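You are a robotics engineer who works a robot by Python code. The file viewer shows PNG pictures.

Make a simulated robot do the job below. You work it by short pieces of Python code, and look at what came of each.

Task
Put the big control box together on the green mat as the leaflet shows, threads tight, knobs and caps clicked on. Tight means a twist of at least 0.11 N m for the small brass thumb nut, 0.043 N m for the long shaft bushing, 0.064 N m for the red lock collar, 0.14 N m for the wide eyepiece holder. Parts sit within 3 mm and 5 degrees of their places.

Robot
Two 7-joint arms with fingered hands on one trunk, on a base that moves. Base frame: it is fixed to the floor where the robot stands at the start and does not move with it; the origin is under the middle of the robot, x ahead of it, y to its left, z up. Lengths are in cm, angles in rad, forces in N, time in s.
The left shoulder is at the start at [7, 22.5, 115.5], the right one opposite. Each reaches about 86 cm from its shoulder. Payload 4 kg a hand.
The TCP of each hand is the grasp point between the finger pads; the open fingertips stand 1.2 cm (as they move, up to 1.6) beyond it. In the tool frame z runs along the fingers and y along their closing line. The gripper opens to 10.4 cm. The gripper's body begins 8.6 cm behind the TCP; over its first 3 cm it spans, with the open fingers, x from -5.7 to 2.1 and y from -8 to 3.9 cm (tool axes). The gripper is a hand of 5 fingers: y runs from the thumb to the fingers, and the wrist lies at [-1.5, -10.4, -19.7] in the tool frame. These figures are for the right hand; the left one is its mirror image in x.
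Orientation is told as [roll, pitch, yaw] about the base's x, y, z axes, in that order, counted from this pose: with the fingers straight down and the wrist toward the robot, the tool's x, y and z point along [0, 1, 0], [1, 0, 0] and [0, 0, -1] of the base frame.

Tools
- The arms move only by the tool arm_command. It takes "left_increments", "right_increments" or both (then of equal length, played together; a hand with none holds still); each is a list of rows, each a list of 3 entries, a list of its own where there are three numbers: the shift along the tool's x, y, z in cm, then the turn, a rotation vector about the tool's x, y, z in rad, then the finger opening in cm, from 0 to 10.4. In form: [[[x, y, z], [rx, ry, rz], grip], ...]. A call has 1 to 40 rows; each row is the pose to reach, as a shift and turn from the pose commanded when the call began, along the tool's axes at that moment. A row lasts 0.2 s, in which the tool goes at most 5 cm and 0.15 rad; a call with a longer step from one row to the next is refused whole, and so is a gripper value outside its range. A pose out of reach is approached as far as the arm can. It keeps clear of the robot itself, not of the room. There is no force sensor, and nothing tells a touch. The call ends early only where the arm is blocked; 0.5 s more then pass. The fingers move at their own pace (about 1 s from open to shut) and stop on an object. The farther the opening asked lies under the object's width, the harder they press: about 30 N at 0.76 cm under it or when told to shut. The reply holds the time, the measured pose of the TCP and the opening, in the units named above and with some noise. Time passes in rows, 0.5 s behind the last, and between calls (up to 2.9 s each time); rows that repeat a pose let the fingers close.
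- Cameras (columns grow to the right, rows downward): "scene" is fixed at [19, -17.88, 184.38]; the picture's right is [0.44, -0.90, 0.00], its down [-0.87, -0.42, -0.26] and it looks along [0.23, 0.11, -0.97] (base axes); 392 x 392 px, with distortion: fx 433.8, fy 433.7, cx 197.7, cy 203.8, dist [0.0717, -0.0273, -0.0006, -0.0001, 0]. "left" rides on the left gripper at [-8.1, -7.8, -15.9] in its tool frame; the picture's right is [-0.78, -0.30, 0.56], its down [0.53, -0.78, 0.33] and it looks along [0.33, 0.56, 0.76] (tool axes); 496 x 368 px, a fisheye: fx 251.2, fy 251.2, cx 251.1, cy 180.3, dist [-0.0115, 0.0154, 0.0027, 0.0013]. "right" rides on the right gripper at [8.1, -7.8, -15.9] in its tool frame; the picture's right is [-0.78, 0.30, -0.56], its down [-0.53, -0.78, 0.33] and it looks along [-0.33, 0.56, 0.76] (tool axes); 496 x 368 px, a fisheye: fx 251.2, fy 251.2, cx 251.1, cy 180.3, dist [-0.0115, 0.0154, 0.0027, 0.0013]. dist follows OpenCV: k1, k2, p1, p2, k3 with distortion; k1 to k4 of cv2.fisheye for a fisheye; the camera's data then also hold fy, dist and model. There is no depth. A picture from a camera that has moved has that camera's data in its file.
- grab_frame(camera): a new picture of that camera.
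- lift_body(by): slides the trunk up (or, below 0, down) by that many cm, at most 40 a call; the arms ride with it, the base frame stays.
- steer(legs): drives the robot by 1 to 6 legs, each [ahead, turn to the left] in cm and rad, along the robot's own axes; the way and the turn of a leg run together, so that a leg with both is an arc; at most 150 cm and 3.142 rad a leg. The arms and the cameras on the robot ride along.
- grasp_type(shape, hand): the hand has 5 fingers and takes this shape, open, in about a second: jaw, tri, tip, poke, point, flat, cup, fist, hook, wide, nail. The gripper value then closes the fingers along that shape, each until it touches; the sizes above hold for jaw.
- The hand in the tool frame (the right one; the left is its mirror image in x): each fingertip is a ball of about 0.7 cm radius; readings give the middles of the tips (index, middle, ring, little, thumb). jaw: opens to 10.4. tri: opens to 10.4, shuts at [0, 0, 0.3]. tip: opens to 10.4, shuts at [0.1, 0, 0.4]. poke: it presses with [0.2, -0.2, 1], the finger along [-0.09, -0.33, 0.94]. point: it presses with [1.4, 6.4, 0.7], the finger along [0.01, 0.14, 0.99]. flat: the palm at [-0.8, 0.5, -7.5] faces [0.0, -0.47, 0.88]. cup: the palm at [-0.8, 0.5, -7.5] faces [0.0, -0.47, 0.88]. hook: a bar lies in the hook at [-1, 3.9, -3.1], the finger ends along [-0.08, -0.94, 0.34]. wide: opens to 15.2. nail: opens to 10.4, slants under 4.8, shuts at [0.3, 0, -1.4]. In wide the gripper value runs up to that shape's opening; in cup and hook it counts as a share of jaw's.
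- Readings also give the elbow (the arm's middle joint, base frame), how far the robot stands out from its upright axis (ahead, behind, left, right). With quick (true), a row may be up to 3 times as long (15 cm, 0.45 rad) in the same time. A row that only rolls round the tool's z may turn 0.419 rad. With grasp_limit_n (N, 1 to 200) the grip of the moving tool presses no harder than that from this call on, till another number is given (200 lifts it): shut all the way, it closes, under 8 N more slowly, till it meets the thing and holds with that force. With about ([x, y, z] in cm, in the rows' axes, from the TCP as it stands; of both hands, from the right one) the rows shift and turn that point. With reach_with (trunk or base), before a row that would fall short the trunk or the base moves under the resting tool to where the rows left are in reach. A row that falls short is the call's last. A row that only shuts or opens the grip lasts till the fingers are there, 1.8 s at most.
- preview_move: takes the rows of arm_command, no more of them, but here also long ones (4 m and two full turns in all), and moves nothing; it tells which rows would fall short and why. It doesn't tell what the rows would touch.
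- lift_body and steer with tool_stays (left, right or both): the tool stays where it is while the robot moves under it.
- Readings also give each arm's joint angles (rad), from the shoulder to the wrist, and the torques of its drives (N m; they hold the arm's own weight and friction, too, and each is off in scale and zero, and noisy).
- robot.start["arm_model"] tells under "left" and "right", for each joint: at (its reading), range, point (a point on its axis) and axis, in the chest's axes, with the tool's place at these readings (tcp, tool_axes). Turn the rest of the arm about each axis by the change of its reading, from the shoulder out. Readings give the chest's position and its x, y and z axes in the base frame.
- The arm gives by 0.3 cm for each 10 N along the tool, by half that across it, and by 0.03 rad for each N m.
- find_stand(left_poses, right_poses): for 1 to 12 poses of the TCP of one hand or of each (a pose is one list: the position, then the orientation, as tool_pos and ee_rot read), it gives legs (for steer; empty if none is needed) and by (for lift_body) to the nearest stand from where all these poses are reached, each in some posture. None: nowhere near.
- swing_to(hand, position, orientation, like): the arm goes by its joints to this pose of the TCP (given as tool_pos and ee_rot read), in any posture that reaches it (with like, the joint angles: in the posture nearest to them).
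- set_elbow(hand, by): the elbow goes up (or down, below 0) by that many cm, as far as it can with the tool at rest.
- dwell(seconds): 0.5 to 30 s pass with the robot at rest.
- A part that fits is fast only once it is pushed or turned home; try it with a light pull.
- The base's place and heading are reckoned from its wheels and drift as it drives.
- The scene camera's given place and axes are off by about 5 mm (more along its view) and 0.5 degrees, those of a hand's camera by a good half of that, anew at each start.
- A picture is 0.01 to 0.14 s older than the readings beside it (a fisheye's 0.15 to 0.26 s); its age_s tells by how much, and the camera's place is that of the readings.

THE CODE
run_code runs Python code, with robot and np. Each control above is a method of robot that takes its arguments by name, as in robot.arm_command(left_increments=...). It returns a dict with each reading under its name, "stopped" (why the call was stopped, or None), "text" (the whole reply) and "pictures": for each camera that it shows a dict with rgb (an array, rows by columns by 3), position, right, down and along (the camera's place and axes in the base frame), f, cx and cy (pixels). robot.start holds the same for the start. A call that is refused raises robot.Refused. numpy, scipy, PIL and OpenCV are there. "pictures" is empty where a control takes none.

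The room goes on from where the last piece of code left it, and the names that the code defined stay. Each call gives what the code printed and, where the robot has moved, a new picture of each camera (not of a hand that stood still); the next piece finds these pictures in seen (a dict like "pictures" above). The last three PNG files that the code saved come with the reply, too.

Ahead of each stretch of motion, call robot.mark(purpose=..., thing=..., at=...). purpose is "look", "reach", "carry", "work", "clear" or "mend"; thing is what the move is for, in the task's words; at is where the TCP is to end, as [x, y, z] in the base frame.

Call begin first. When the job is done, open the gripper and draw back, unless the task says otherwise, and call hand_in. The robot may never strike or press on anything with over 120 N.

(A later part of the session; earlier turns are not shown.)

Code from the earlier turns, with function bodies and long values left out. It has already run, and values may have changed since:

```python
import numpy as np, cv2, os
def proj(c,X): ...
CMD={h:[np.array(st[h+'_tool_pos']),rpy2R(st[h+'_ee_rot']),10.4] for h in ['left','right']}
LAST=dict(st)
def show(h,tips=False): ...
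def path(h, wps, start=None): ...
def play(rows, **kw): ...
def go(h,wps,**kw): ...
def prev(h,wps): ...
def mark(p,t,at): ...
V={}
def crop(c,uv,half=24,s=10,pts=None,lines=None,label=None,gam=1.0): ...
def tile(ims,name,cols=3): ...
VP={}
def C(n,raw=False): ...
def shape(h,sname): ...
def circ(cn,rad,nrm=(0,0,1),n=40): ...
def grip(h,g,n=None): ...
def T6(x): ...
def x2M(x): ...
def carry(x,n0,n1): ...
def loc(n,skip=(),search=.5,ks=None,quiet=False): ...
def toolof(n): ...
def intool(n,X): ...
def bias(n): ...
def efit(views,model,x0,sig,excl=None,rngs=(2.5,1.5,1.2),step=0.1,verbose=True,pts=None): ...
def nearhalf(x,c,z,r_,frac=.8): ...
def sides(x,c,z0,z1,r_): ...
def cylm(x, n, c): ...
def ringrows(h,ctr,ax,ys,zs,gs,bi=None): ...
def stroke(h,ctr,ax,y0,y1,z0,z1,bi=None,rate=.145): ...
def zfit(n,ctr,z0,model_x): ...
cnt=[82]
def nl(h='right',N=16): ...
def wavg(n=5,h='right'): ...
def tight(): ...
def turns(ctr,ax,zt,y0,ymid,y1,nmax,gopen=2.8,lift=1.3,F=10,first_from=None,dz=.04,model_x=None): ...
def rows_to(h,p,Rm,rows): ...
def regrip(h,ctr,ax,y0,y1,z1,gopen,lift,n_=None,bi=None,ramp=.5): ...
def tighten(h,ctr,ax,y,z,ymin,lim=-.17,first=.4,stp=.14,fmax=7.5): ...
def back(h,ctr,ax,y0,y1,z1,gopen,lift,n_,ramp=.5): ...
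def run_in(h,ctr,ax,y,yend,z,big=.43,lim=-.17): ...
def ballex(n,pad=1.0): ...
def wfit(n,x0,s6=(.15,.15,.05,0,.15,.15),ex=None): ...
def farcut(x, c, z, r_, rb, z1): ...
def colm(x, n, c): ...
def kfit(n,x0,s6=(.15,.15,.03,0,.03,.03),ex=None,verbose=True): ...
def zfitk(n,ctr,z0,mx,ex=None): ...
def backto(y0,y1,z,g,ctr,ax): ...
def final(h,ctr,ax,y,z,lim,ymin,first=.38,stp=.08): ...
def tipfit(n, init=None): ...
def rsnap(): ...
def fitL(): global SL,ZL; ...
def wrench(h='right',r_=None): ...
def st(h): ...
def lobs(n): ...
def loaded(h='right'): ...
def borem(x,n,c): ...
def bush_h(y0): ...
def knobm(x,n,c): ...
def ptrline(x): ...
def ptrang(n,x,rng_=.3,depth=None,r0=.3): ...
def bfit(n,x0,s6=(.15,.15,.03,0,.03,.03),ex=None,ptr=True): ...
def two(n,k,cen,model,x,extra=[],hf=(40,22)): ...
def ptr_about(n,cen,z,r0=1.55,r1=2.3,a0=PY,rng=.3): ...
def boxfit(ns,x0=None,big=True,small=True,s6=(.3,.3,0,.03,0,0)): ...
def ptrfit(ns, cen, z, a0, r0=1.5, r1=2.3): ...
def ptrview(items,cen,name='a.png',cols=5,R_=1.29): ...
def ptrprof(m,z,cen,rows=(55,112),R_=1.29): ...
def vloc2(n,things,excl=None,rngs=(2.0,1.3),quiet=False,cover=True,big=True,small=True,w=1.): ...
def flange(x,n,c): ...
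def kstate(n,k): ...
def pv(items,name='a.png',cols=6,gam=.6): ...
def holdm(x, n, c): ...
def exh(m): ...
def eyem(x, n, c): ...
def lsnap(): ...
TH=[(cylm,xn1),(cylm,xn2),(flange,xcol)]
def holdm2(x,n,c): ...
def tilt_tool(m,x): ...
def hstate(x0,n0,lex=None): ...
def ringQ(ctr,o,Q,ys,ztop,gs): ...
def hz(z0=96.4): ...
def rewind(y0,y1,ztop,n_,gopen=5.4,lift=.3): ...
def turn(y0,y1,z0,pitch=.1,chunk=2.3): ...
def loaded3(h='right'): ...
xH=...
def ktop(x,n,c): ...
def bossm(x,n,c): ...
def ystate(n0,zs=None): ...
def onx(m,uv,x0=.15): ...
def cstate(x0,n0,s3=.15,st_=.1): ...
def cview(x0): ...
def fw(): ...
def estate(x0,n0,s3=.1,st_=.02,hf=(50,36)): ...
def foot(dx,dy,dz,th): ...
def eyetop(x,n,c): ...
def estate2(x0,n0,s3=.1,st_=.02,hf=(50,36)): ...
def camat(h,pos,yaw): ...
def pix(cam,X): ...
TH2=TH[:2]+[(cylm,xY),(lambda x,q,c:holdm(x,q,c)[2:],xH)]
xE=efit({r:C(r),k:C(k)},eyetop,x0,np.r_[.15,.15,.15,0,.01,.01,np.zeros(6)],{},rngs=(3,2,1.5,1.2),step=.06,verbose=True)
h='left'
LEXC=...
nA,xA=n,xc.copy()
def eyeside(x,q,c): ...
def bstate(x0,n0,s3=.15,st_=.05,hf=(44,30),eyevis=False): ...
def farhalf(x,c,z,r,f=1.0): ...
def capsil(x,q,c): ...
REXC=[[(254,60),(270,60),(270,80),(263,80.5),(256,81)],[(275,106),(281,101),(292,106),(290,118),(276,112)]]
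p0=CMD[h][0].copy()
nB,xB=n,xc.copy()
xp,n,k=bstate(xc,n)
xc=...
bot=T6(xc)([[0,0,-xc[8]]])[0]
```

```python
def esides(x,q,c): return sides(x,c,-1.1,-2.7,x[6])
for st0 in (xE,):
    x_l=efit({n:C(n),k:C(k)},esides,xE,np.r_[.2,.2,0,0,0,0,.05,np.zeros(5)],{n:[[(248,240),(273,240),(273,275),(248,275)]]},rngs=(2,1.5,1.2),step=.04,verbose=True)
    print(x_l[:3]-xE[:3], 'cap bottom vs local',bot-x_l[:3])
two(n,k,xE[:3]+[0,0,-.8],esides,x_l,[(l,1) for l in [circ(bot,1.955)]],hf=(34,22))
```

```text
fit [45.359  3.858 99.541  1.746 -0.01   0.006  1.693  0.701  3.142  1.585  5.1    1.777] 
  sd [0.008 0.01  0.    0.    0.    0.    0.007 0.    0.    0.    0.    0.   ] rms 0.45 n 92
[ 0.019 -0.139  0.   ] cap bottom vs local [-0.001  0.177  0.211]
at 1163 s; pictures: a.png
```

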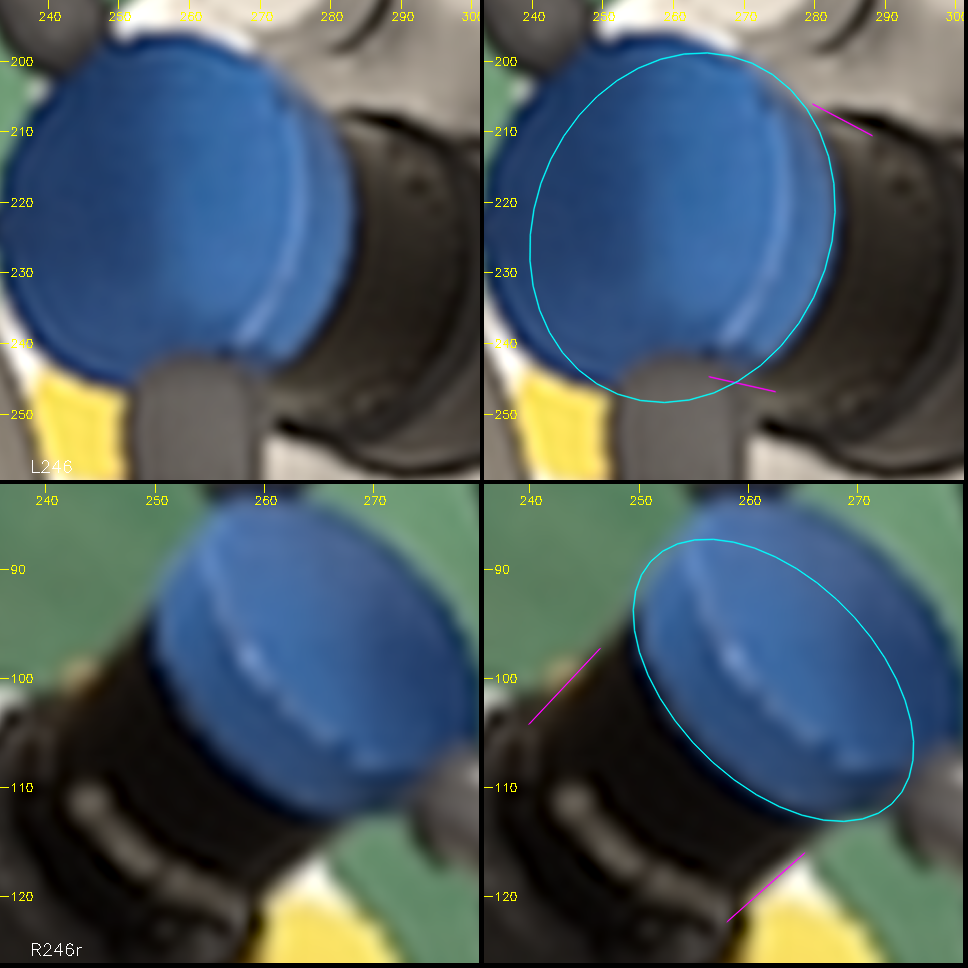

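```python
p0=CMD[h][0].copy(); Wz=wrench(h); print(Wz)
go(h,[(p0+[-.01,-.035,-.15],None,None,.15),(p0+[-.01,-.035,-.45],None,None,.15)]); W=wrench(h); print(W)
if W[2]>-2.2:
    go(h,[(p0+[-.01,-.035,-.8],None,None,.18)]); W=wrench(h); print(W)
def bfit(xc,n,dv=(0,0)):
    xp,n,k=bstate(xc,n)
    cc=proj(C(k),xp[:3])-proj(C('R245r'),xB[:3])
    xc=efit({n:C(n),k:C(k)},capsil,xp,np.r_[.2,.2,.2,0,.05,.05,0,0,0],{n:LEXC,k:[[(u+cc[0],v+cc[1]) for u,v in p] for p in REXC]},rngs=(3,2,1.5,1.2),step=.05,verbose=False)
    bot=T6(xc)([[0,0,-xc[8]]])[0]; print('top',xc[:3]-xE[:3],'tilt',xc[4:6],'bottom',bot-xE[:3],'intool',intool(n,xc[:3]),tilt_tool(n,xc))
    two(n,k,xE[:3]+[0,0,.3],cylm,xc,[(l,1) for l in [circ(xE[:3],1.77)]],hf=(40,24)); return xc,n,k
xc,n,k=bfit(xc,n)
```

```text
[-0.033  0.294  0.003 -0.004 -0.009 -0.017]
left t 1164.3 pos [45.32  4.41 99.26] rpy [-0.004, -0.001, -0.502] gap 3.57 | err [-0.107 -0.04   0.255] [-4  1 -2] q [ 1.874  0.661 -1.798  2.211  1.136 -1.098  1.206] chest [ -0.05  -0.15 116.21] 
[ 0.645 -1.135 -4.702  0.023 -0.006 -0.018]
L247 feats 16 view corr [ 0.005  0.037 -0.046] [-0.597 -1.778  1.466] rms 0.12
L247 vloc2 211 225 16 [ 0.118  0.064 -0.065] [-0.509 -3.745  1.114] rms 0.45
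bias [-0.061  0.104 -0.366]
t 1164.8 yaw -0.50 cmd [45.43  4.45 99.01] err [-0.11 -0.04  0.24] Ftool [-0.7  1.4  5.1] Mz 0.017 tq7 0.1 gap 3.57 tips [-0.23  2.57 -1.39 -0.22 -2.45 -1.61]
R247r vloc2 172 464 0 [ 0.024 -0.015  0.075] [-0.818 -1.601  1.708] rms 0.36
carried top [0.032 0.068 1.042]
top [0.089 0.044 1.114] tilt [-0.011  0.009] bottom [0.08  0.032 0.058] intool [-0.298  0.098 -1.283] [-0.012 -0.006  1.   ]
at 1165 s; pictures: scene, a.png
```

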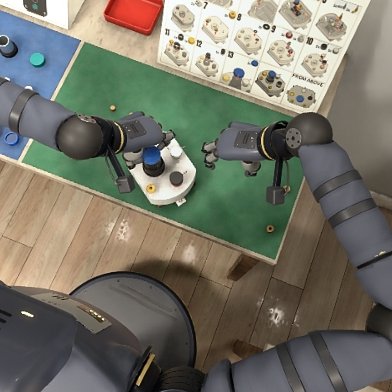

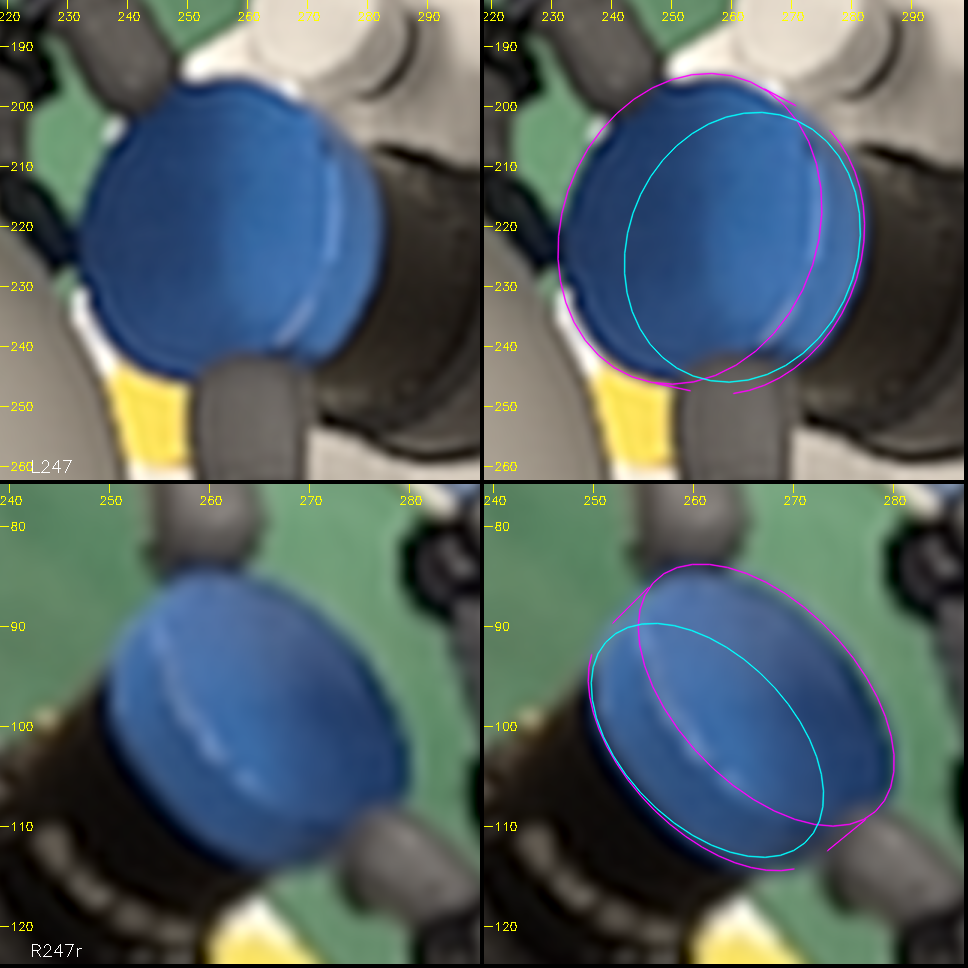

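```python
p1=CMD[h][0].copy()
go(h,[(p1+[-.02,-.005,.22],None,None,.25),(p1+[-.12,-.035,.22],None,None,.06)]); W=wrench(h); print(W); st(h)
go(h,[(p1+[-.12,-.035,.03],None,None,.1)]); W=wrench(h); print(W); st(h)
xc,n,k=bfit(xc,n)
```

```text
left t 1165.7 pos [45.4   4.44 99.34] rpy [-0.004, 0.0, -0.502] gap 3.52 | err [0.093 0.025 0.115] [-4  2 -2] q [ 1.876  0.66  -1.796  2.213  1.14  -1.101  1.21 ] chest [  0.    -0.16 116.2 ] 
[ 0.766 -1.039 -2.021  0.016 -0.032  0.017]
t 1165.7 yaw -0.50 cmd [45.31  4.42 99.23] err [0.09 0.02 0.11] Ftool [-0.5  1.2  2. ] Mz 0.017 tq7 0.12 gap 3.52 tips [-0.23  2.57 -1.39 -0.23 -2.61 -1.48]
left t 1166.4 pos [45.37  4.18 99.15] rpy [-0.004, 0.0, -0.502] gap 3.52 | err [ 0.063 -0.235  0.115] [-4  2 -2] q [ 1.871  0.658 -1.798  2.215  1.131 -1.1    1.213] chest [  0.    -0.15 116.2 ] 
[ 0.781 -0.844 -1.492  0.008 -0.024  0.037]
t 1166.4 yaw -0.50 cmd [45.31  4.42 99.04] err [ 0.06 -0.24  0.11] Ftool [-0.4  1.1  1.5] Mz 0.037 tq7 0.14 gap 3.52 tips [-0.23  2.57 -1.39 -0.23 -2.61 -1.48]
L248 feats 16 view corr [ 0.031  0.026 -0.042] [0.124 0.053 2.283] rms 0.12
L248 vloc2 206 219 16 [ 0.148  0.044 -0.077] [-0.058 -1.861  1.79 ] rms 0.41
bias [-0.054  0.168 -0.164]
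t 1166.9 yaw -0.50 cmd [45.31  4.42 99.04] err [ 0.06 -0.24  0.1 ] Ftool [-0.2  0.6  0.8] Mz -0.010 tq7 0.11 gap 3.52 tips [-0.17  2.44 -1.36 -0.23 -2.61 -1.48]
R248r vloc2 172 448 0 [ 0.025 -0.03   0.06 ] [-1.324 -1.841  2.691] rms 0.39
carried top [-0.037 -0.055  0.942]
top [-0.056 -0.042  0.788] tilt [ 0.01  -0.037] bottom [-0.017 -0.032 -0.268] intool [-0.295  0.075 -1.129] [0.028 0.026 0.999]
at 1167 s; pictures: scene, a.png
```

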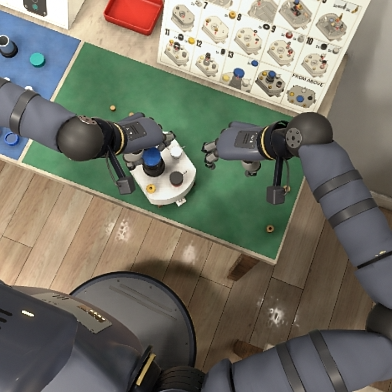

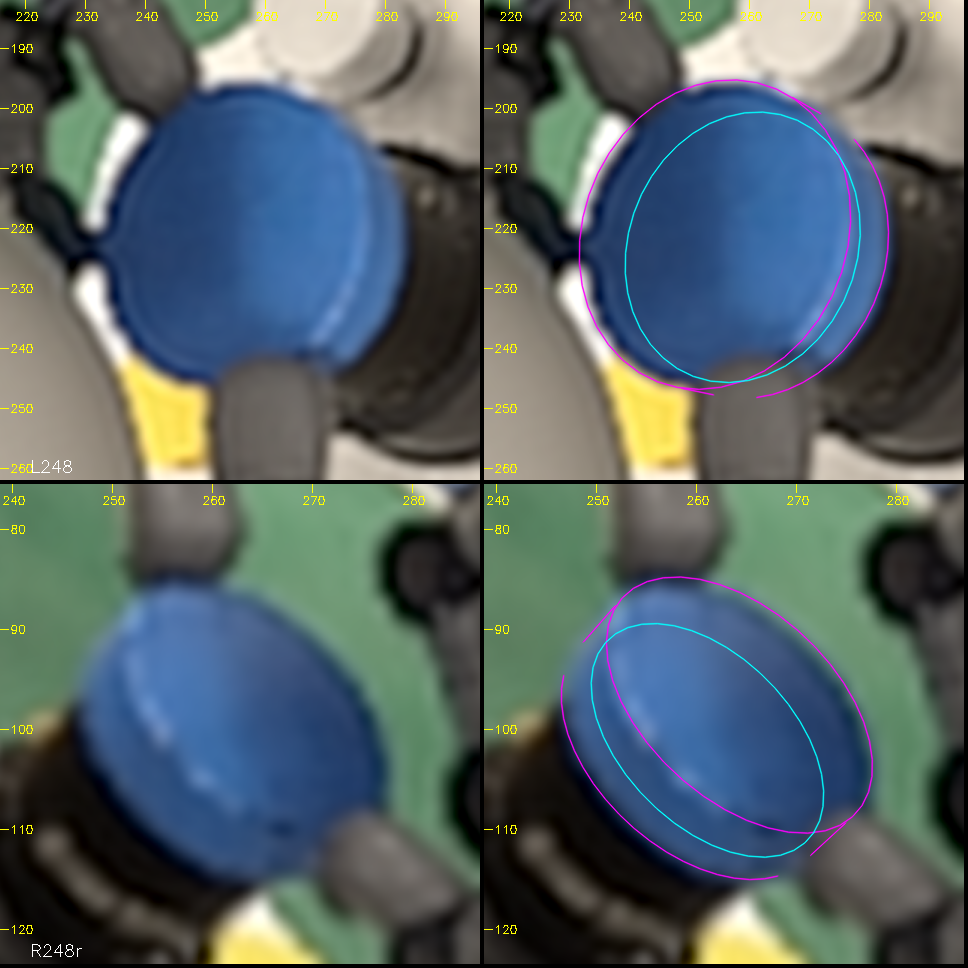

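```python
mark('work','blue cap',[45.31,4.42,98.3])
p1=CMD[h][0].copy()
for dz in (.3,.55,.75):
    go(h,[(p1+[.01,.01,-dz],None,None,.15)]); W=wrench(h); print(dz,W); st(h)
    if W[2]<-3.2: break
xc,n,k=bfit(xc,n)
```

```text
left t 1167.9 pos [45.31  4.25 98.75] rpy [-0.004, 0.0, -0.502] gap 3.52 | err [-0.007 -0.175  0.015] [-4  2 -2] q [ 1.864  0.658 -1.801  2.215  1.121 -1.1    1.218] chest [  0.    -0.15 116.2 ] 
0.3 [ 0.502 -0.304 -1.184 -0.014  0.016 -0.073]
t 1167.9 yaw -0.50 cmd [45.32  4.43 98.74] err [-0.01 -0.18  0.01] Ftool [-0.   0.6  1.2] Mz -0.073 tq7 0.05 gap 3.52 tips [-0.17  2.44 -1.36 -0.23 -2.61 -1.48]
left t 1168.6 pos [45.37  4.46 98.73] rpy [-0.004, 0.0, -0.502] gap 3.52 | err [0.053 0.035 0.245] [-4  2 -2] q [ 1.861  0.66  -1.803  2.217  1.114 -1.098  1.218] chest [ -0.03  -0.15 116.21] 
0.55 [ 0.435 -0.328 -3.175  0.015  0.029 -0.045]
t 1168.6 yaw -0.50 cmd [45.32  4.43 98.49] err [0.05 0.03 0.24] Ftool [-0.1  0.5  3.2] Mz -0.045 tq7 0.04 gap 3.52 tips [-0.21  2.53 -1.41 -0.15 -2.54 -1.46]
left t 1169.5 pos [45.16  4.3  98.64] rpy [-0.004, -0.001, -0.502] gap 3.61 | err [-0.157 -0.125  0.355] [-4  1 -2] q [ 1.857  0.658 -1.803  2.218  1.108 -1.098  1.222] chest [ -0.04  -0.14 116.21] 
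0.75 [ 0.046 -1.249 -5.729 -0.005  0.024 -0.04 ]
t 1169.5 yaw -0.50 cmd [45.32  4.43 98.29] err [-0.16 -0.13  0.35] Ftool [-1.   0.6  5.7] Mz -0.040 tq7 0.07 gap 3.61 tips [-0.21  2.53 -1.41 -0.27 -2.45 -1.54]
L249 feats 15 view corr [ 0.034  0.004 -0.056] [ 1.978 -0.02   2.57 ] rms 0.14
L249 vloc2 204 219 15 [ 0.191  0.007 -0.142] [ 1.217 -2.274  1.536] rms 0.39
bias [-0.04   0.16  -0.357]
t 1170.0 yaw -0.50 cmd [45.32  4.43 98.29] err [-0.15 -0.13  0.35] Ftool [-0.4  1.4  6.1] Mz -0.081 tq7 0.02 gap 3.61 tips [-0.21  2.53 -1.41 -0.27 -2.45 -1.54]
R249r vloc2 172 468 0 [ 0.032 -0.023  0.084] [-0.539 -1.923  0.329] rms 0.41
carried top [-0.061 -0.023  0.231]
top [-0.052 -0.064  0.415] tilt [ 0.007 -0.014] bottom [-0.037 -0.057 -0.641] intool [-0.327  0.104 -1.312] [0.015 0.006 1.   ]
at 1170 s; pictures: scene, left, a.png
```

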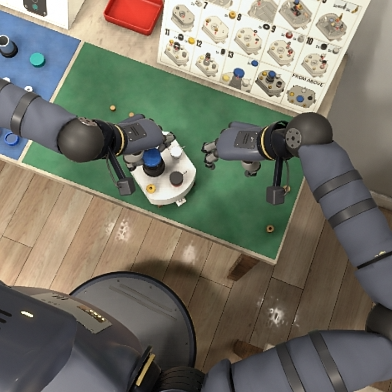

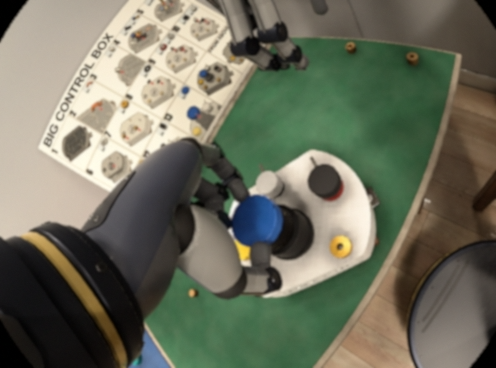

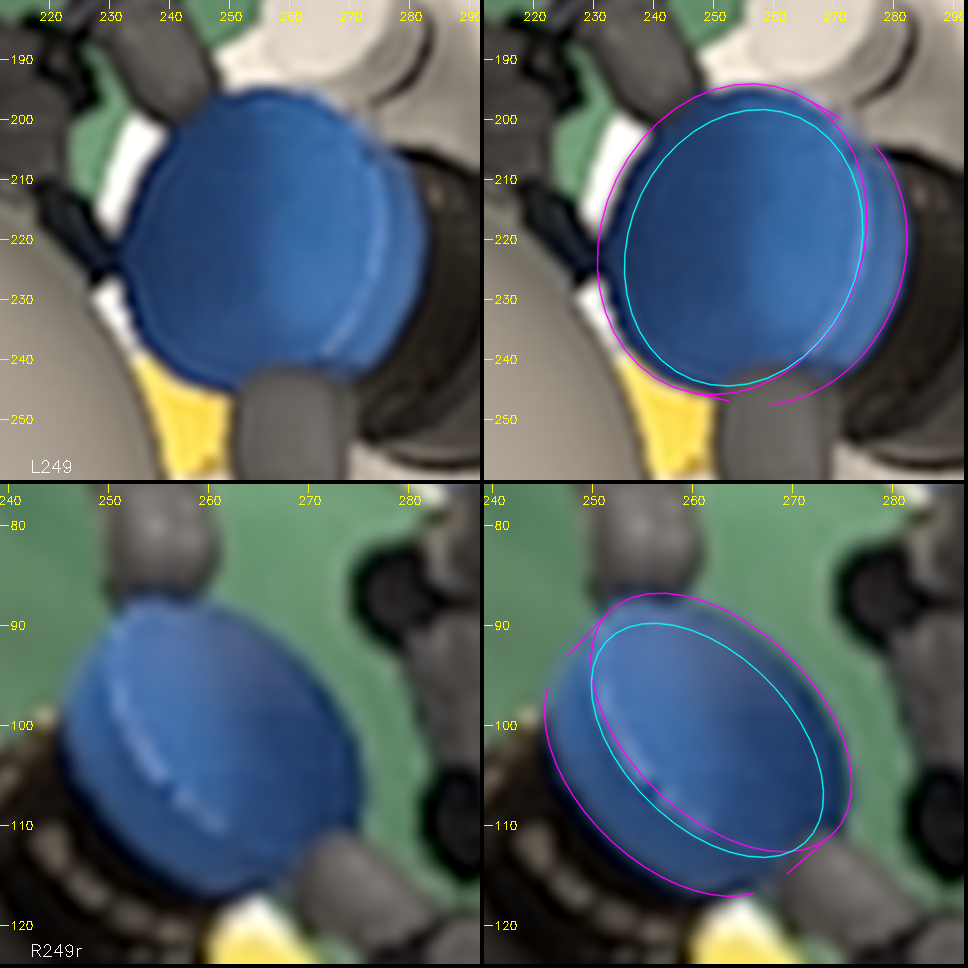

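```python
p1=CMD[h][0].copy(); R_=CMD[h][1]
go(h,[([p1[0],p1[1],98.6],None,None,.35)]); print(wrench(h))
grip(h,4.75)
pp=p1+R_@[-.2,.07,0]
go(h,[([p1[0],p1[1],100.4],None,None,.9),([pp[0],pp[1],102.0],None,None,1.6)]); print(wrench(h))
k=rsnap(); VP[k]=VP['R249r'].copy(); vloc2(k,TH2,None,big=False,small=False,rngs=(3,2,1.3))
x_b=efit({k:C(k)},capsil,xc,np.r_[.03,.03,.3,0,.04,.04,0,0,0],{},rngs=(3,2,1.5,1.2),step=.05,verbose=False); print('cap top',x_b[:3]-xE[:3],x_b[4:6])
c=C(k); tile([crop(c,proj(c,xE[:3]),30,8,label=k,gam=.8),crop(c,proj(c,xE[:3]),30,8,lines=cylm(x_b,k,c),gam=.8)],'a.png',2)
```

```text
left t 1170.3 pos [45.22  4.33 98.66] rpy [-0.006, 0.002, -0.502] gap 3.56 | err [-0.097 -0.095  0.06 ] [-4  5 -2] q [ 1.859  0.66  -1.801  2.217  1.115 -1.1    1.218] chest [  0.    -0.16 116.19] 
[-0.646  0.861 -0.083 -0.001  0.006 -0.045]
left t 1171.6 pos [45.22  4.32 98.65] rpy [-0.004, 0.0, -0.502] gap 4.75 | err [-0.097 -0.105  0.05 ] [-4  2 -2] q [ 1.859  0.66  -1.801  2.217  1.114 -1.1    1.218] chest [  0.    -0.16 116.2 ] 
   tips [[-0.06, 3.1, -1.45], [0.87, -0.45, -4.83], [2.5, -0.74, -5.64], [3.59, -0.62, -6.4], [-0.04, -3.17, -1.46]]
left t 1172.9 pos [ 45.21   4.25 102.14] rpy [-0.004, 0.0, -0.502] gap 4.75 | err [-0.073  0.034  0.14 ] [-4  2 -2] q [ 1.937  0.658 -1.761  2.201  1.234 -1.121  1.176] chest [ -0.02  -0.06 116.13] 
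[-1.21   0.73   1.705  0.024 -0.008 -0.006]
R249r vloc2 171 472 0 [ 0.027 -0.026  0.058] [-0.852 -1.683  0.947] rms 0.4
cap top [-0.021 -0.061  0.461] [0.024 0.005]
at 1173 s; pictures: scene, left, a.png
```

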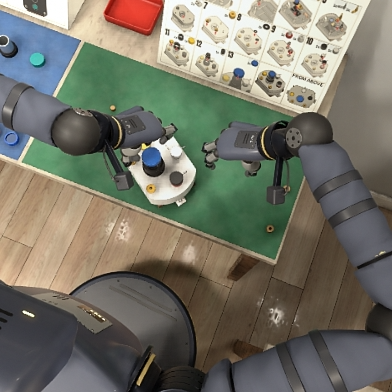

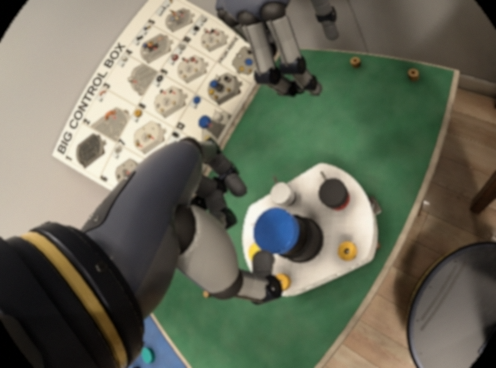

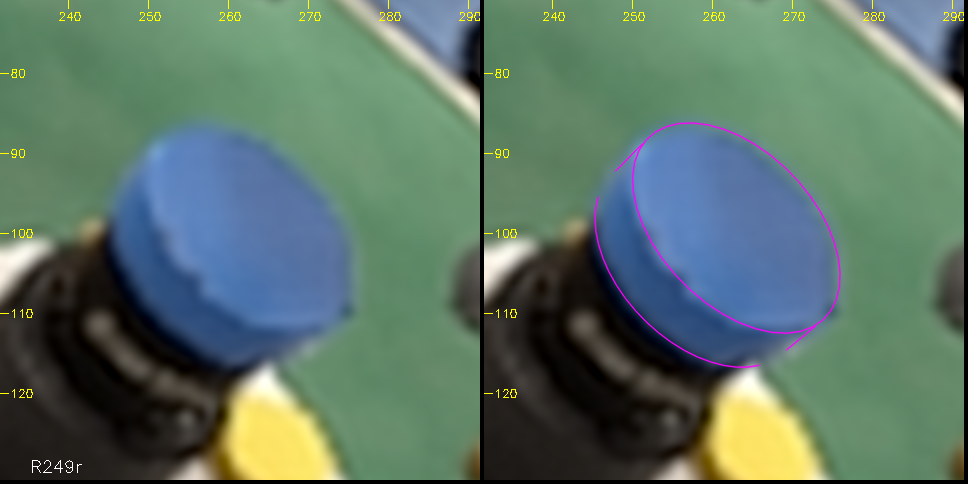

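```python
xb_pre=x_b.copy(); V['pre']=V[k]; VP['pre']=VP[k].copy()
pp=CMD[h][0].copy()
mark('work','blue cap',[pp[0],pp[1],100.4])
shape(h,'tip')
grip(h,0.0,8)
go(h,[([pp[0],pp[1],101.3],None,None,.35)]); print(wrench(h))
for z in (100.85,100.55,100.35,100.2):
    go(h,[([pp[0],pp[1],z],None,None,.15)]); W=wrench(h); print(z,W); st(h)
    if W[2]<-11.5: break
cnt[0]+=1
k=rsnap(); VP[k]=VP['pre'].copy(); vloc2(k,TH2,None,big=False,small=False,rngs=(3,2,1.3))
def capbot(x,q,c): return [nearhalf(x,c,-x[8],x[6])]
x_0=efit({'pre':C('pre')},capbot,xb_pre,np.r_[0,0,.3,np.zeros(6)],{},rngs=(3,2,1.5,1.2),step=.05,verbose=False)
x_b=efit({k:C(k)},capbot,xb_pre,np.r_[0,0,.3,np.zeros(6)],{},rngs=(3,2,1.5,1.2),step=.05,verbose=False); print('cap top',x_0[2]-xE[2],x_b[2]-xE[2])
c=C(k); tile([crop(c,proj(c,xE[:3]),30,8,label=k,gam=.8),crop(c,proj(c,xE[:3]),30,8,lines=cylm(xb_pre,k,c),gam=.8)],'a.png',2)
```

```text
left t 1173.8 pos [ 45.22   4.25 102.16] rpy [-0.004, 0.0, -0.502] gap 10.03 | err [-0.063  0.034  0.16 ] [-4  2 -2] q [ 1.937  0.658 -1.761  2.201  1.234 -1.121  1.175] chest [ -0.02  -0.06 116.13] 
   tips [[-0.19, 5.59, 0.25], [0.9, -0.38, -4.72], [2.47, -0.68, -5.46], [3.61, -0.84, -6.18], [-0.12, -5.79, 0.16]]
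left t 1177.5 pos [ 45.22   4.26 102.15] rpy [-0.004, 0.0, -0.502] gap 0.02 | err [-0.063  0.044  0.15 ] [-4  2 -2] q [ 1.937  0.658 -1.761  2.201  1.234 -1.121  1.175] chest [ -0.02  -0.06 116.13] 
   tips [[-0.2, 0.5, 0.33], [0.9, -0.38, -4.72], [2.47, -0.68, -5.46], [3.61, -0.84, -6.18], [-0.05, -0.84, 0.39]]
left t 1178.4 pos [ 45.19   4.05 101.44] rpy [-0.004, 0.0, -0.502] gap 0.02 | err [-0.093 -0.166  0.14 ] [-4  2 -2] q [ 1.923  0.656 -1.768  2.206  1.211 -1.117  1.187] chest [ -0.02  -0.06 116.13] 
[-0.444 -0.178  0.091  0.022 -0.026  0.014]
left t 1179.8 pos [ 45.16   4.14 101.21] rpy [-0.004, -0.001, -0.502] gap 0.02 | err [-0.123 -0.076  0.36 ] [-4  1 -2] q [ 1.916  0.656 -1.77   2.204  1.203 -1.114  1.187] chest [ -0.05   0.02 116.  ] 
100.85 [ 2.756 -1.246 -9.418 -0.009  0.004 -0.036]
t 1179.8 yaw -0.50 cmd [ 45.28   4.22 100.85] err [-0.12 -0.08  0.36] Ftool [0.3 3.  9.4] Mz -0.036 tq7 0.02 gap 0.02 tips [-0.18  0.28  0.37  0.1  -0.84  0.3 ]
left t 1180.7 pos [ 45.16   4.11 101.17] rpy [-0.004, -0.004, -0.504] gap 0.02 | err [-0.123 -0.106  0.62 ] [-5 -2 -4] q [ 1.915  0.654 -1.77   2.204  1.201 -1.114  1.189] chest [ -0.08   0.04 116.  ] 
100.55 [  2.217  -0.854 -12.349   0.004   0.009  -0.078]
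t 1180.7 yaw -0.50 cmd [ 45.28   4.22 100.55] err [-0.12 -0.11  0.62] Ftool [ 0.4  2.3 12.4] Mz -0.078 tq7 -0.06 gap 0.02 tips [-0.18  0.28  0.37  0.1  -0.84  0.3 ]
R250r vloc2 167 471 0 [ 0.039 -0.009  0.083] [-2.15  -2.013  1.881] rms 0.37
cap top 0.46054031458487543 0.4057261721721517
at 1181 s; pictures: scene, left, a.png
```

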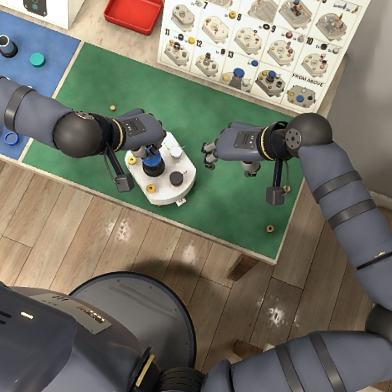

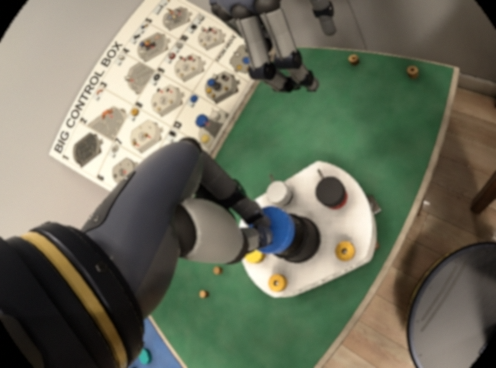

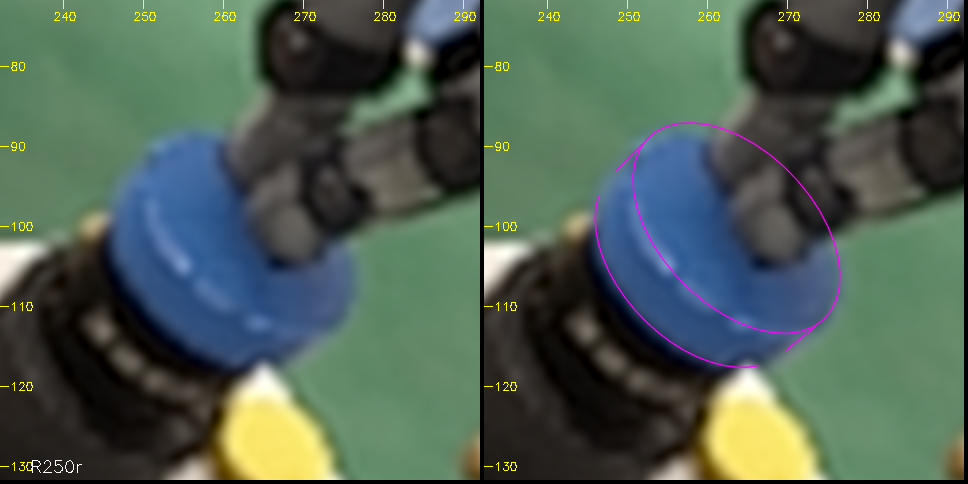

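```python
go(h,[([pp[0],pp[1],100.32],None,None,.12)]); W=wrench(h); print(W); st(h)
cnt[0]+=1
k=rsnap(); VP[k]=VP['pre'].copy(); vloc2(k,TH2,None,big=False,small=False,rngs=(3,2,1.3))
x_b=efit({k:C(k)},capbot,xb_pre,np.r_[0,0,.3,np.zeros(6)],{},rngs=(3,2,1.5,1.2),step=.05,verbose=False); print('cap top',x_b[2]-xE[2])
go(h,[([pp[0],pp[1],101.2],None,None,.45),([pp[0],pp[1],101.8],None,None,.6)]); print(wrench(h))
n=nl('left',16); VP[n]=np.zeros(6); loc(n); vloc2(n,TH[1:2]+[(lambda x,q,c:holdm(x,q,c)[2:],xH)],[[(225,180),(290,180),(290,252),(285,300),(225,300)]],big=False,small=False,rngs=(4,3,2,1.3)); print('bias',bias(n))
k=rsnap(); VP[k]=VP['pre'].copy(); vloc2(k,TH2,None,big=False,small=False,rngs=(3,2,1.3))
x_b=efit({k:C(k)},capbot,xb_pre,np.r_[0,0,.3,np.zeros(6)],{},rngs=(3,2,1.5,1.2),step=.05,verbose=False); print('cap top',x_b[2]-xE[2])
two(n,k,xE[:3],cylm,x_b,[],hf=(40,26))
```

```text
left t 1182.1 pos [ 44.94   4.09 101.1 ] rpy [-0.005, -0.004, -0.504] gap 0.02 | err [-0.343 -0.126  0.78 ] [-6 -1 -4] q [ 1.913  0.654 -1.77   2.206  1.197 -1.115  1.192] chest [ -0.23   0.11 116.04] 
[  4.451  -2.664 -16.756   0.023  -0.014  -0.003]
t 1182.1 yaw -0.50 cmd [ 45.28   4.22 100.32] err [-0.34 -0.13  0.78] Ftool [-0.1  5.1 16.8] Mz -0.003 tq7 0.0 gap 0.02 tips [-0.25  0.3   0.36  0.16 -0.64  0.22]
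R251r vloc2 166 469 0 [ 0.017 -0.018  0.066] [-0.286 -2.295  0.792] rms 0.34
cap top 0.3577503962754207
left t 1183.2 pos [ 45.18   4.   101.8 ] rpy [-0.004, 0.0, -0.502] gap 0.02 | err [-0.103 -0.216  0.   ] [-4  2 -2] q [ 1.944  0.654 -1.772  2.201  1.232 -1.112  1.182] chest [  0.01   0.09 115.96] 
[-0.66   0.78   1.344  0.023  0.008  0.002]
L252 feats 15 view corr [ 0.019  0.059 -0.038] [-2.35  -0.129  0.826] rms 0.15
L252 vloc2 207 216 15 [ 0.137  0.183 -0.02 ] [-0.63  -2.677  1.587] rms 0.45
bias [-0.023  0.183 -0.165]
R252r vloc2 170 495 0 [0.043 0.054 0.078] [-3.644 -0.999  1.122] rms 0.42
cap top 0.3480737307861972
at 1198 s; pictures: scene, left, a.png
```

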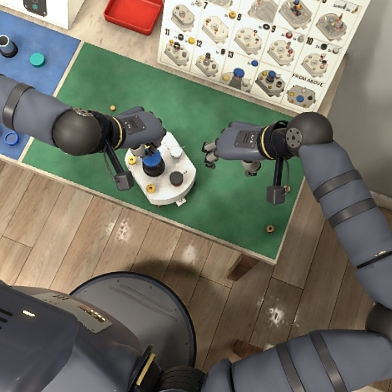

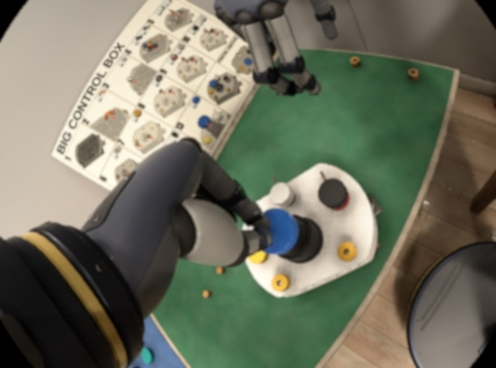

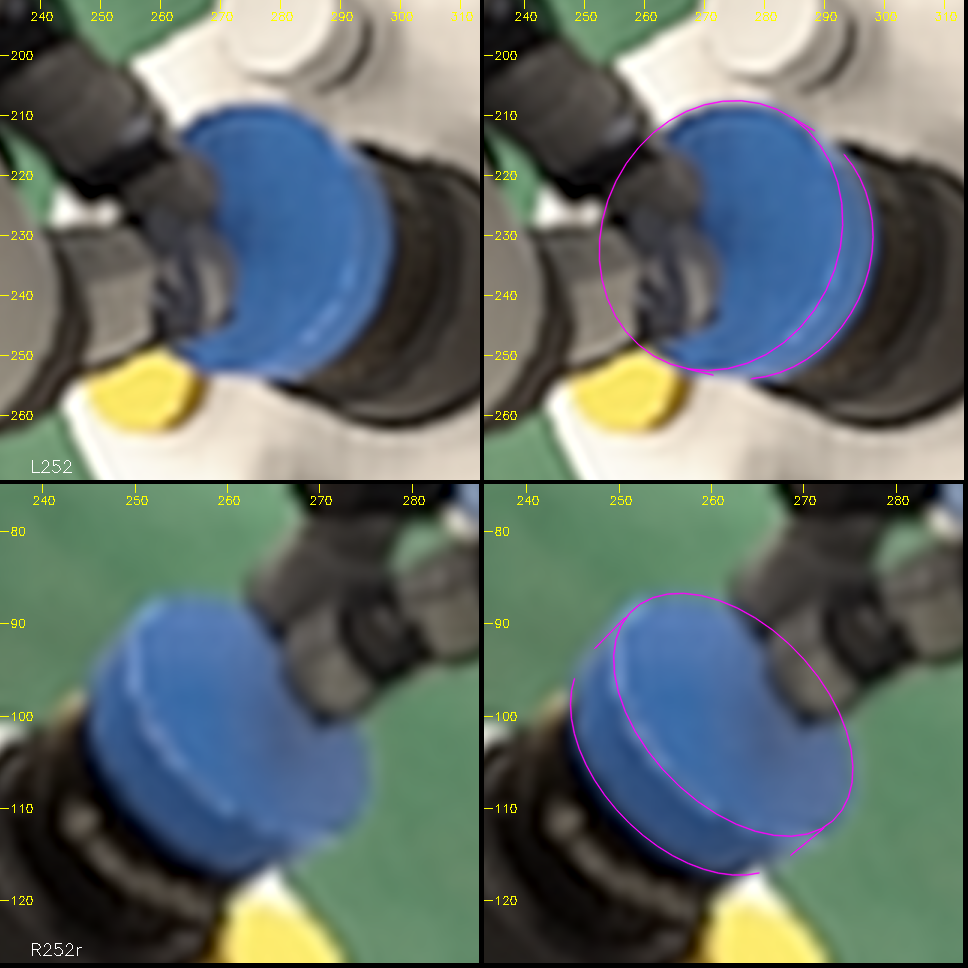

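```python
cap=np.array([45.335,3.975,xE[2]+.35]); R_=CMD[h][1]
it=intool(n,cap); print(it)
pq=CMD[h][0]+R_@(it-np.array([-.13,-.1,-.17])); print(pq)
mark('work','blue cap',pq)
play({h:[(CMD[h][0],R_,5.6)]},grasp_limit_n=20); show(h,True)
go(h,[(pq,None,None,.8)]); W0=wrench(h); print(W0)
grip(h,0.,8); W1=wrench(h); print(W1)
n=nl('left',16); VP[n]=np.zeros(6); loc(n); vloc2(n,TH[1:2]+[(lambda x,q,c:holdm(x,q,c)[2:],xH)],[[(225,180),(290,180),(290,252),(285,300),(225,300)]],big=False,small=False,rngs=(4,3,2,1.3)); print('bias',bias(n),intool(n,cap))
k=rsnap(); VP[k]=VP['pre'].copy(); vloc2(k,TH2,None,big=False,small=False,rngs=(3,2,1.3))
two(n,k,xE[:3],cylm,x_b,[],hf=(44,26))
```

```text
[-0.035  0.052  2.074]
[45.462  4.227 99.556]
left t 1200.2 pos [ 45.21   4.02 101.79] rpy [-0.004, 0.0, -0.502] gap 5.57 | err [-0.073 -0.196 -0.01 ] [-4  2 -2] q [ 1.943  0.654 -1.773  2.201  1.232 -1.112  1.182] chest [  0.02   0.11 115.98] 
   tips [[0.0, 3.5, 0.42], [0.94, -0.39, -4.74], [2.43, -0.69, -5.64], [3.5, -0.76, -6.2], [-0.05, -3.6, 0.24]]
left t 1201.1 pos [45.46  4.12 99.66] rpy [-0.004, 0.0, -0.502] gap 5.59 | err [-0.002 -0.107  0.104] [-4  2 -2] q [ 1.894  0.653 -1.799  2.206  1.155 -1.096  1.208] chest [  0.03   0.11 115.98] 
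[ 0.748 -0.825 -0.959 -0.002 -0.02   0.026]
left t 1202.8 pos [45.47  4.14 99.67] rpy [-0.004, 0.0, -0.502] gap 3.31 | err [ 0.008 -0.087  0.114] [-4  2 -2] q [ 1.894  0.653 -1.799  2.208  1.154 -1.096  1.208] chest [  0.02   0.12 115.98] 
   tips [[-0.07, 2.35, 0.4], [0.93, -0.33, -5.31], [2.45, -0.77, -6.03], [3.62, -0.78, -6.58], [0.02, -2.71, 0.21]]
[-0.099 -0.33   0.021 -0.006 -0.01   0.012]
L253 feats 16 view corr [ 0.029  0.045 -0.029] [-1.644  0.352  1.323] rms 0.13
L253 vloc2 212 221 16 [0.178 0.085 0.009] [-0.87  -2.496  0.682] rms 0.39
bias [-0.023  0.148 -0.103] [-0.163 -0.08  -0.232]
R253r vloc2 167 476 0 [0.038 0.066 0.061] [-3.527 -0.704  1.097] rms 0.39
at 1203 s; pictures: scene, left, a.png
```

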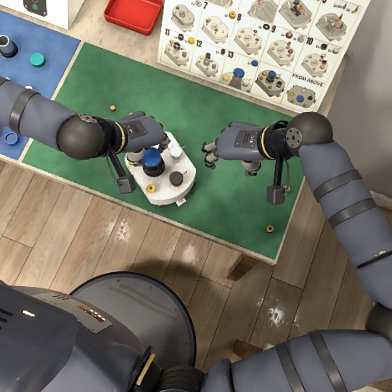

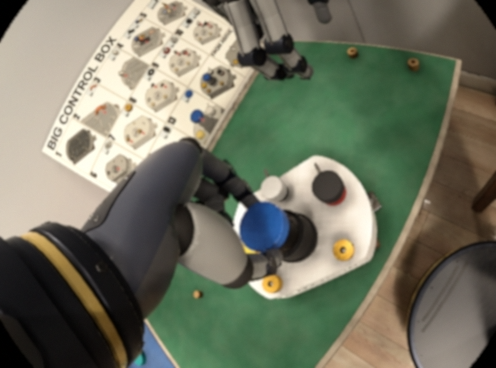

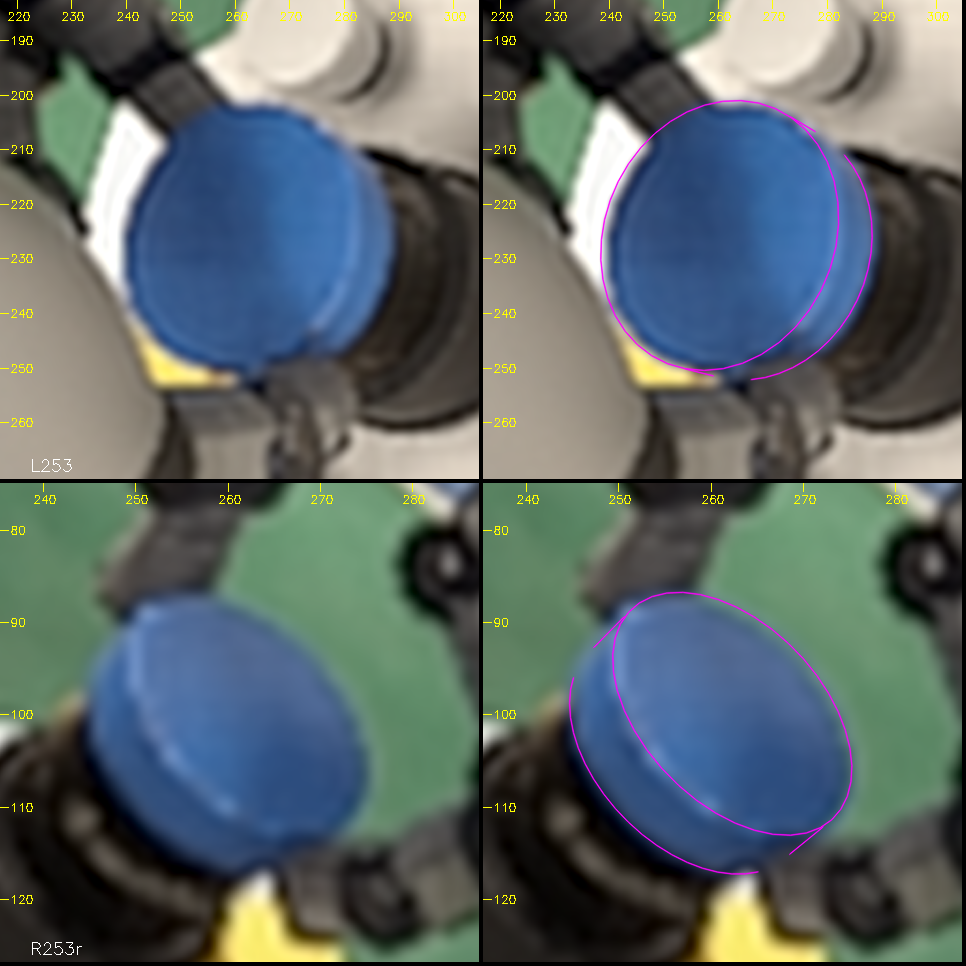

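```python
M=toolof(n); tips=np.array(LAST['left_fingertips']) if 'left_fingertips' in LAST else None
print([kk for kk in LAST if kk.startswith('left')])
def ball(c,p,r=.7):
    v=p-np.array(c['position']); v/=np.linalg.norm(v); a=np.cross(v,[0,0,1.]); a/=np.linalg.norm(a); b=np.cross(v,a); t=np.linspace(0,2*np.pi,30)
    return p+r*(np.outer(np.cos(t),a)+np.outer(np.sin(t),b))
P=[(M@np.r_[t_,1])[:3] for t_ in ([-0.07,2.35,0.4],[0.02,-2.71,0.21])]; print(P,[np.hypot(*(p_-cap)[:2]) for p_ in P])
ims=[]
for m,f_ in ((n,40),(k,26)):
    c=C(m); cn=proj(c,cap-[0,0,.5]); ims+=[crop(c,cn,f_,240/f_,label=m,gam=.55),crop(c,cn,f_,240/f_,lines=cylm(x_b,m,c)+[(ball(c,p_),1) for p_ in P],gam=.55)]
tile(ims,'a.png',2)
```

```text
['left_tool_pos', 'left_ee_rot', 'left_finger_gap', 'left_shape', 'left_fingertips', 'left_joint angles', 'left_joint torques', 'left_elbow', "left joints allow a turn about the tool's z of"]
[array([47.51 ,  2.884, 99.265]), array([43.12 ,  5.402, 99.441])] [np.float64(2.433749413087662), np.float64(2.63484652806857)]
at 1203 s; pictures: a.png
```

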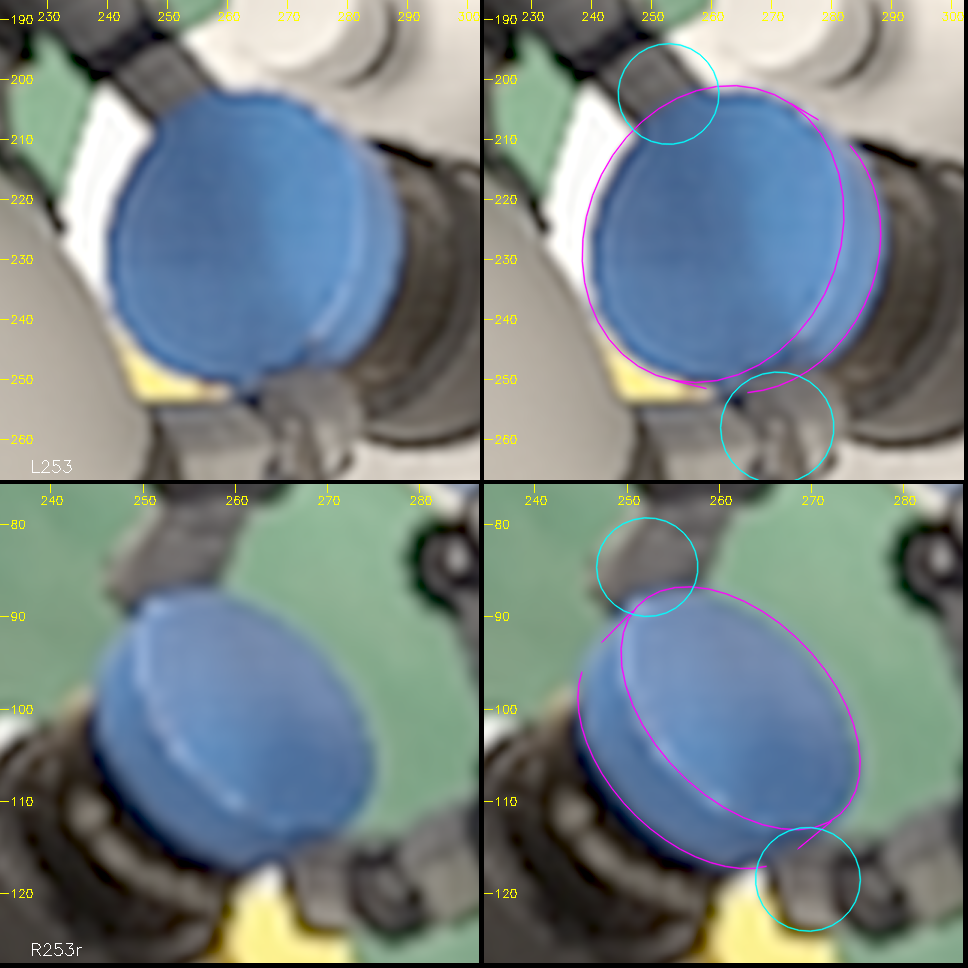

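```python
p0=CMD[h][0].copy(); V['grip']=V[k]; VP['grip']=VP[k].copy()
REX2=[[(262,113),(276,110),(280,126),(262,126)]]
z_0=efit({k:C(k)},capbot,xb_pre,np.r_[0,0,.3,np.zeros(6)],{k:REX2},rngs=(3,2,1.5,1.2),step=.05,verbose=False)[2]-xE[2]
for dz in (.16,.26,.34):
    go(h,[(p0+[0,0,dz],None,None,.09)]); W=wrench(h); print(dz,W); st(h)
    if W[2]>3.5: break
cnt[0]+=1
k=rsnap(); VP[k]=VP['grip'].copy(); vloc2(k,TH2,None,big=False,small=False,rngs=(3,2,1.3))
z_1=efit({k:C(k)},capbot,xb_pre,np.r_[0,0,.3,np.zeros(6)],{k:REX2},rngs=(3,2,1.5,1.2),step=.05,verbose=False)[2]-xE[2]
print('cap top before/under pull',z_0,z_1)
ims=[]
for m in ('grip',k):
    c=C(m); cn=proj(c,cap-[0,0,.5]); ims+=[crop(c,cn,26,240/26,lines=cylm(x_b,m,c),label=m,gam=.7)]
tile(ims,'a.png',2)
```

```text
left t 1204.2 pos [45.46  4.24 99.77] rpy [-0.004, 0.0, -0.502] gap 3.22 | err [-0.002  0.013  0.054] [-4  2 -2] q [ 1.895  0.653 -1.798  2.206  1.159 -1.098  1.204] chest [  0.04   0.12 115.97] 
0.16 [0.329 0.238 4.018 0.006 0.023 0.042]
t 1204.2 yaw -0.50 cmd [45.46  4.23 99.72] err [-0.    0.01  0.05] Ftool [ 0.4  0.2 -4. ] Mz 0.042 tq7 0.16 gap 3.22 tips [-0.07  2.35  0.4   0.02 -2.71  0.21]
R254r vloc2 166 477 0 [0.035 0.053 0.059] [-3.712 -0.907  1.711] rms 0.37
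cap top before/under pull 0.3473822344280961 0.3569629362299054
at 1204 s; pictures: scene, a.png
```

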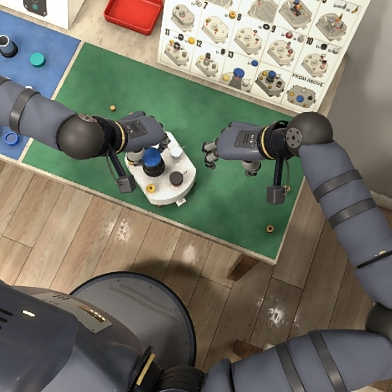

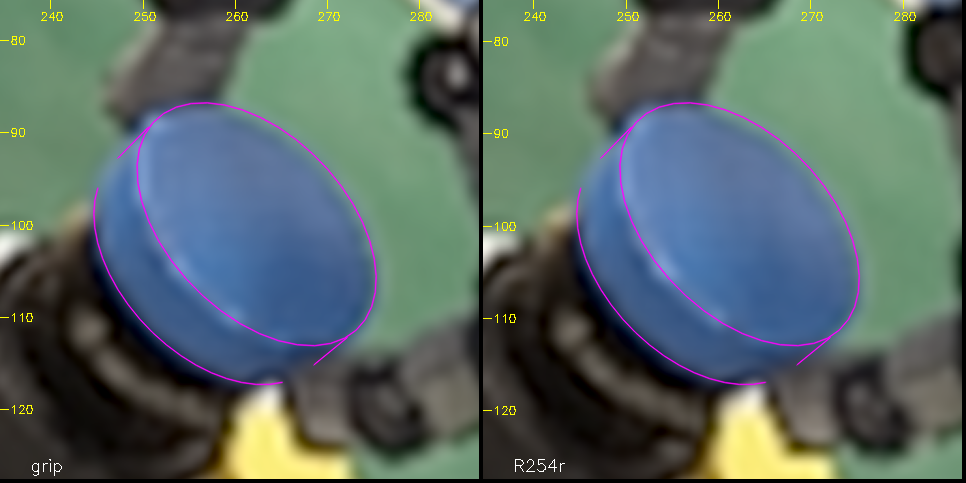

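```python
PL=np.array([44,21,107.]); PR=np.array([49,-18,106.])
mark('clear','blue cap',PL)
go(h,[(p0-[0,0,.02],None,None,.2)]); print(wrench(h))
play({h:[(CMD[h][0],CMD[h][1],6.2)]},grasp_limit_n=200); show(h,True)
wl=[([p0[0],p0[1],102.8],None,7.0,1.7),([45,9,105.5],[0,0,-.65],8.5,3.2),(PL,[0,0,-1.1],10.4,3.5)]
rl=path('left',wl)
rr=path('right',[(PR,None,10.4,1.0)])
print(len(rl),len(rr))
if prev('left',wl) and prev('right',[(PR,None,10.4,1.0)]):
    play({'left':rl,'right':rr}); show('left'); show('right')
```

```text
left t 1204.6 pos [45.44  4.22 99.72] rpy [-0.004, -0.002, -0.502] gap 3.23 | err [-0.022 -0.007  0.184] [-4  0 -2] q [ 1.894  0.653 -1.798  2.208  1.154 -1.098  1.21 ] chest [  0.04   0.13 115.98] 
[-0.785 -0.148  1.556  0.004  0.022 -0.023]
left t 1206.1 pos [45.41  4.28 99.67] rpy [-0.004, 0.0, -0.502] gap 6.58 | err [-0.052  0.053  0.134] [-4  2 -2] q [ 1.892  0.653 -1.798  2.206  1.155 -1.098  1.206] chest [  0.02   0.11 115.98] 
   tips [[-0.08, 3.75, 0.48], [0.85, -0.43, -4.8], [2.52, -0.66, -5.65], [3.58, -0.81, -6.34], [-0.04, -4.02, 0.36]]
8 7
preview left every row is in reach
preview right every row is in reach
left t 1208.2 pos [ 43.86  21.   107.08] rpy [-0.001, -0.006, -1.103] gap 10.38 | err [-0.14  0.    0.08] [-6 -2 -3] q [ 1.899  1.229 -1.599  2.073  1.962 -1.129 -0.255] chest [ -0.01   0.04 116.27] 
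right t 1208.2 pos [ 48.79 -17.9  105.91] rpy [-0.002, 0.004, 1.699] gap 10.16 | err [-0.21  0.1  -0.09] [-4 -2 -1] q [ 1.922  0.918 -1.766  1.669  2.328 -1.274 -1.028] chest [ -0.01   0.04 116.27]
at 1208 s; pictures: scene, right, left
```

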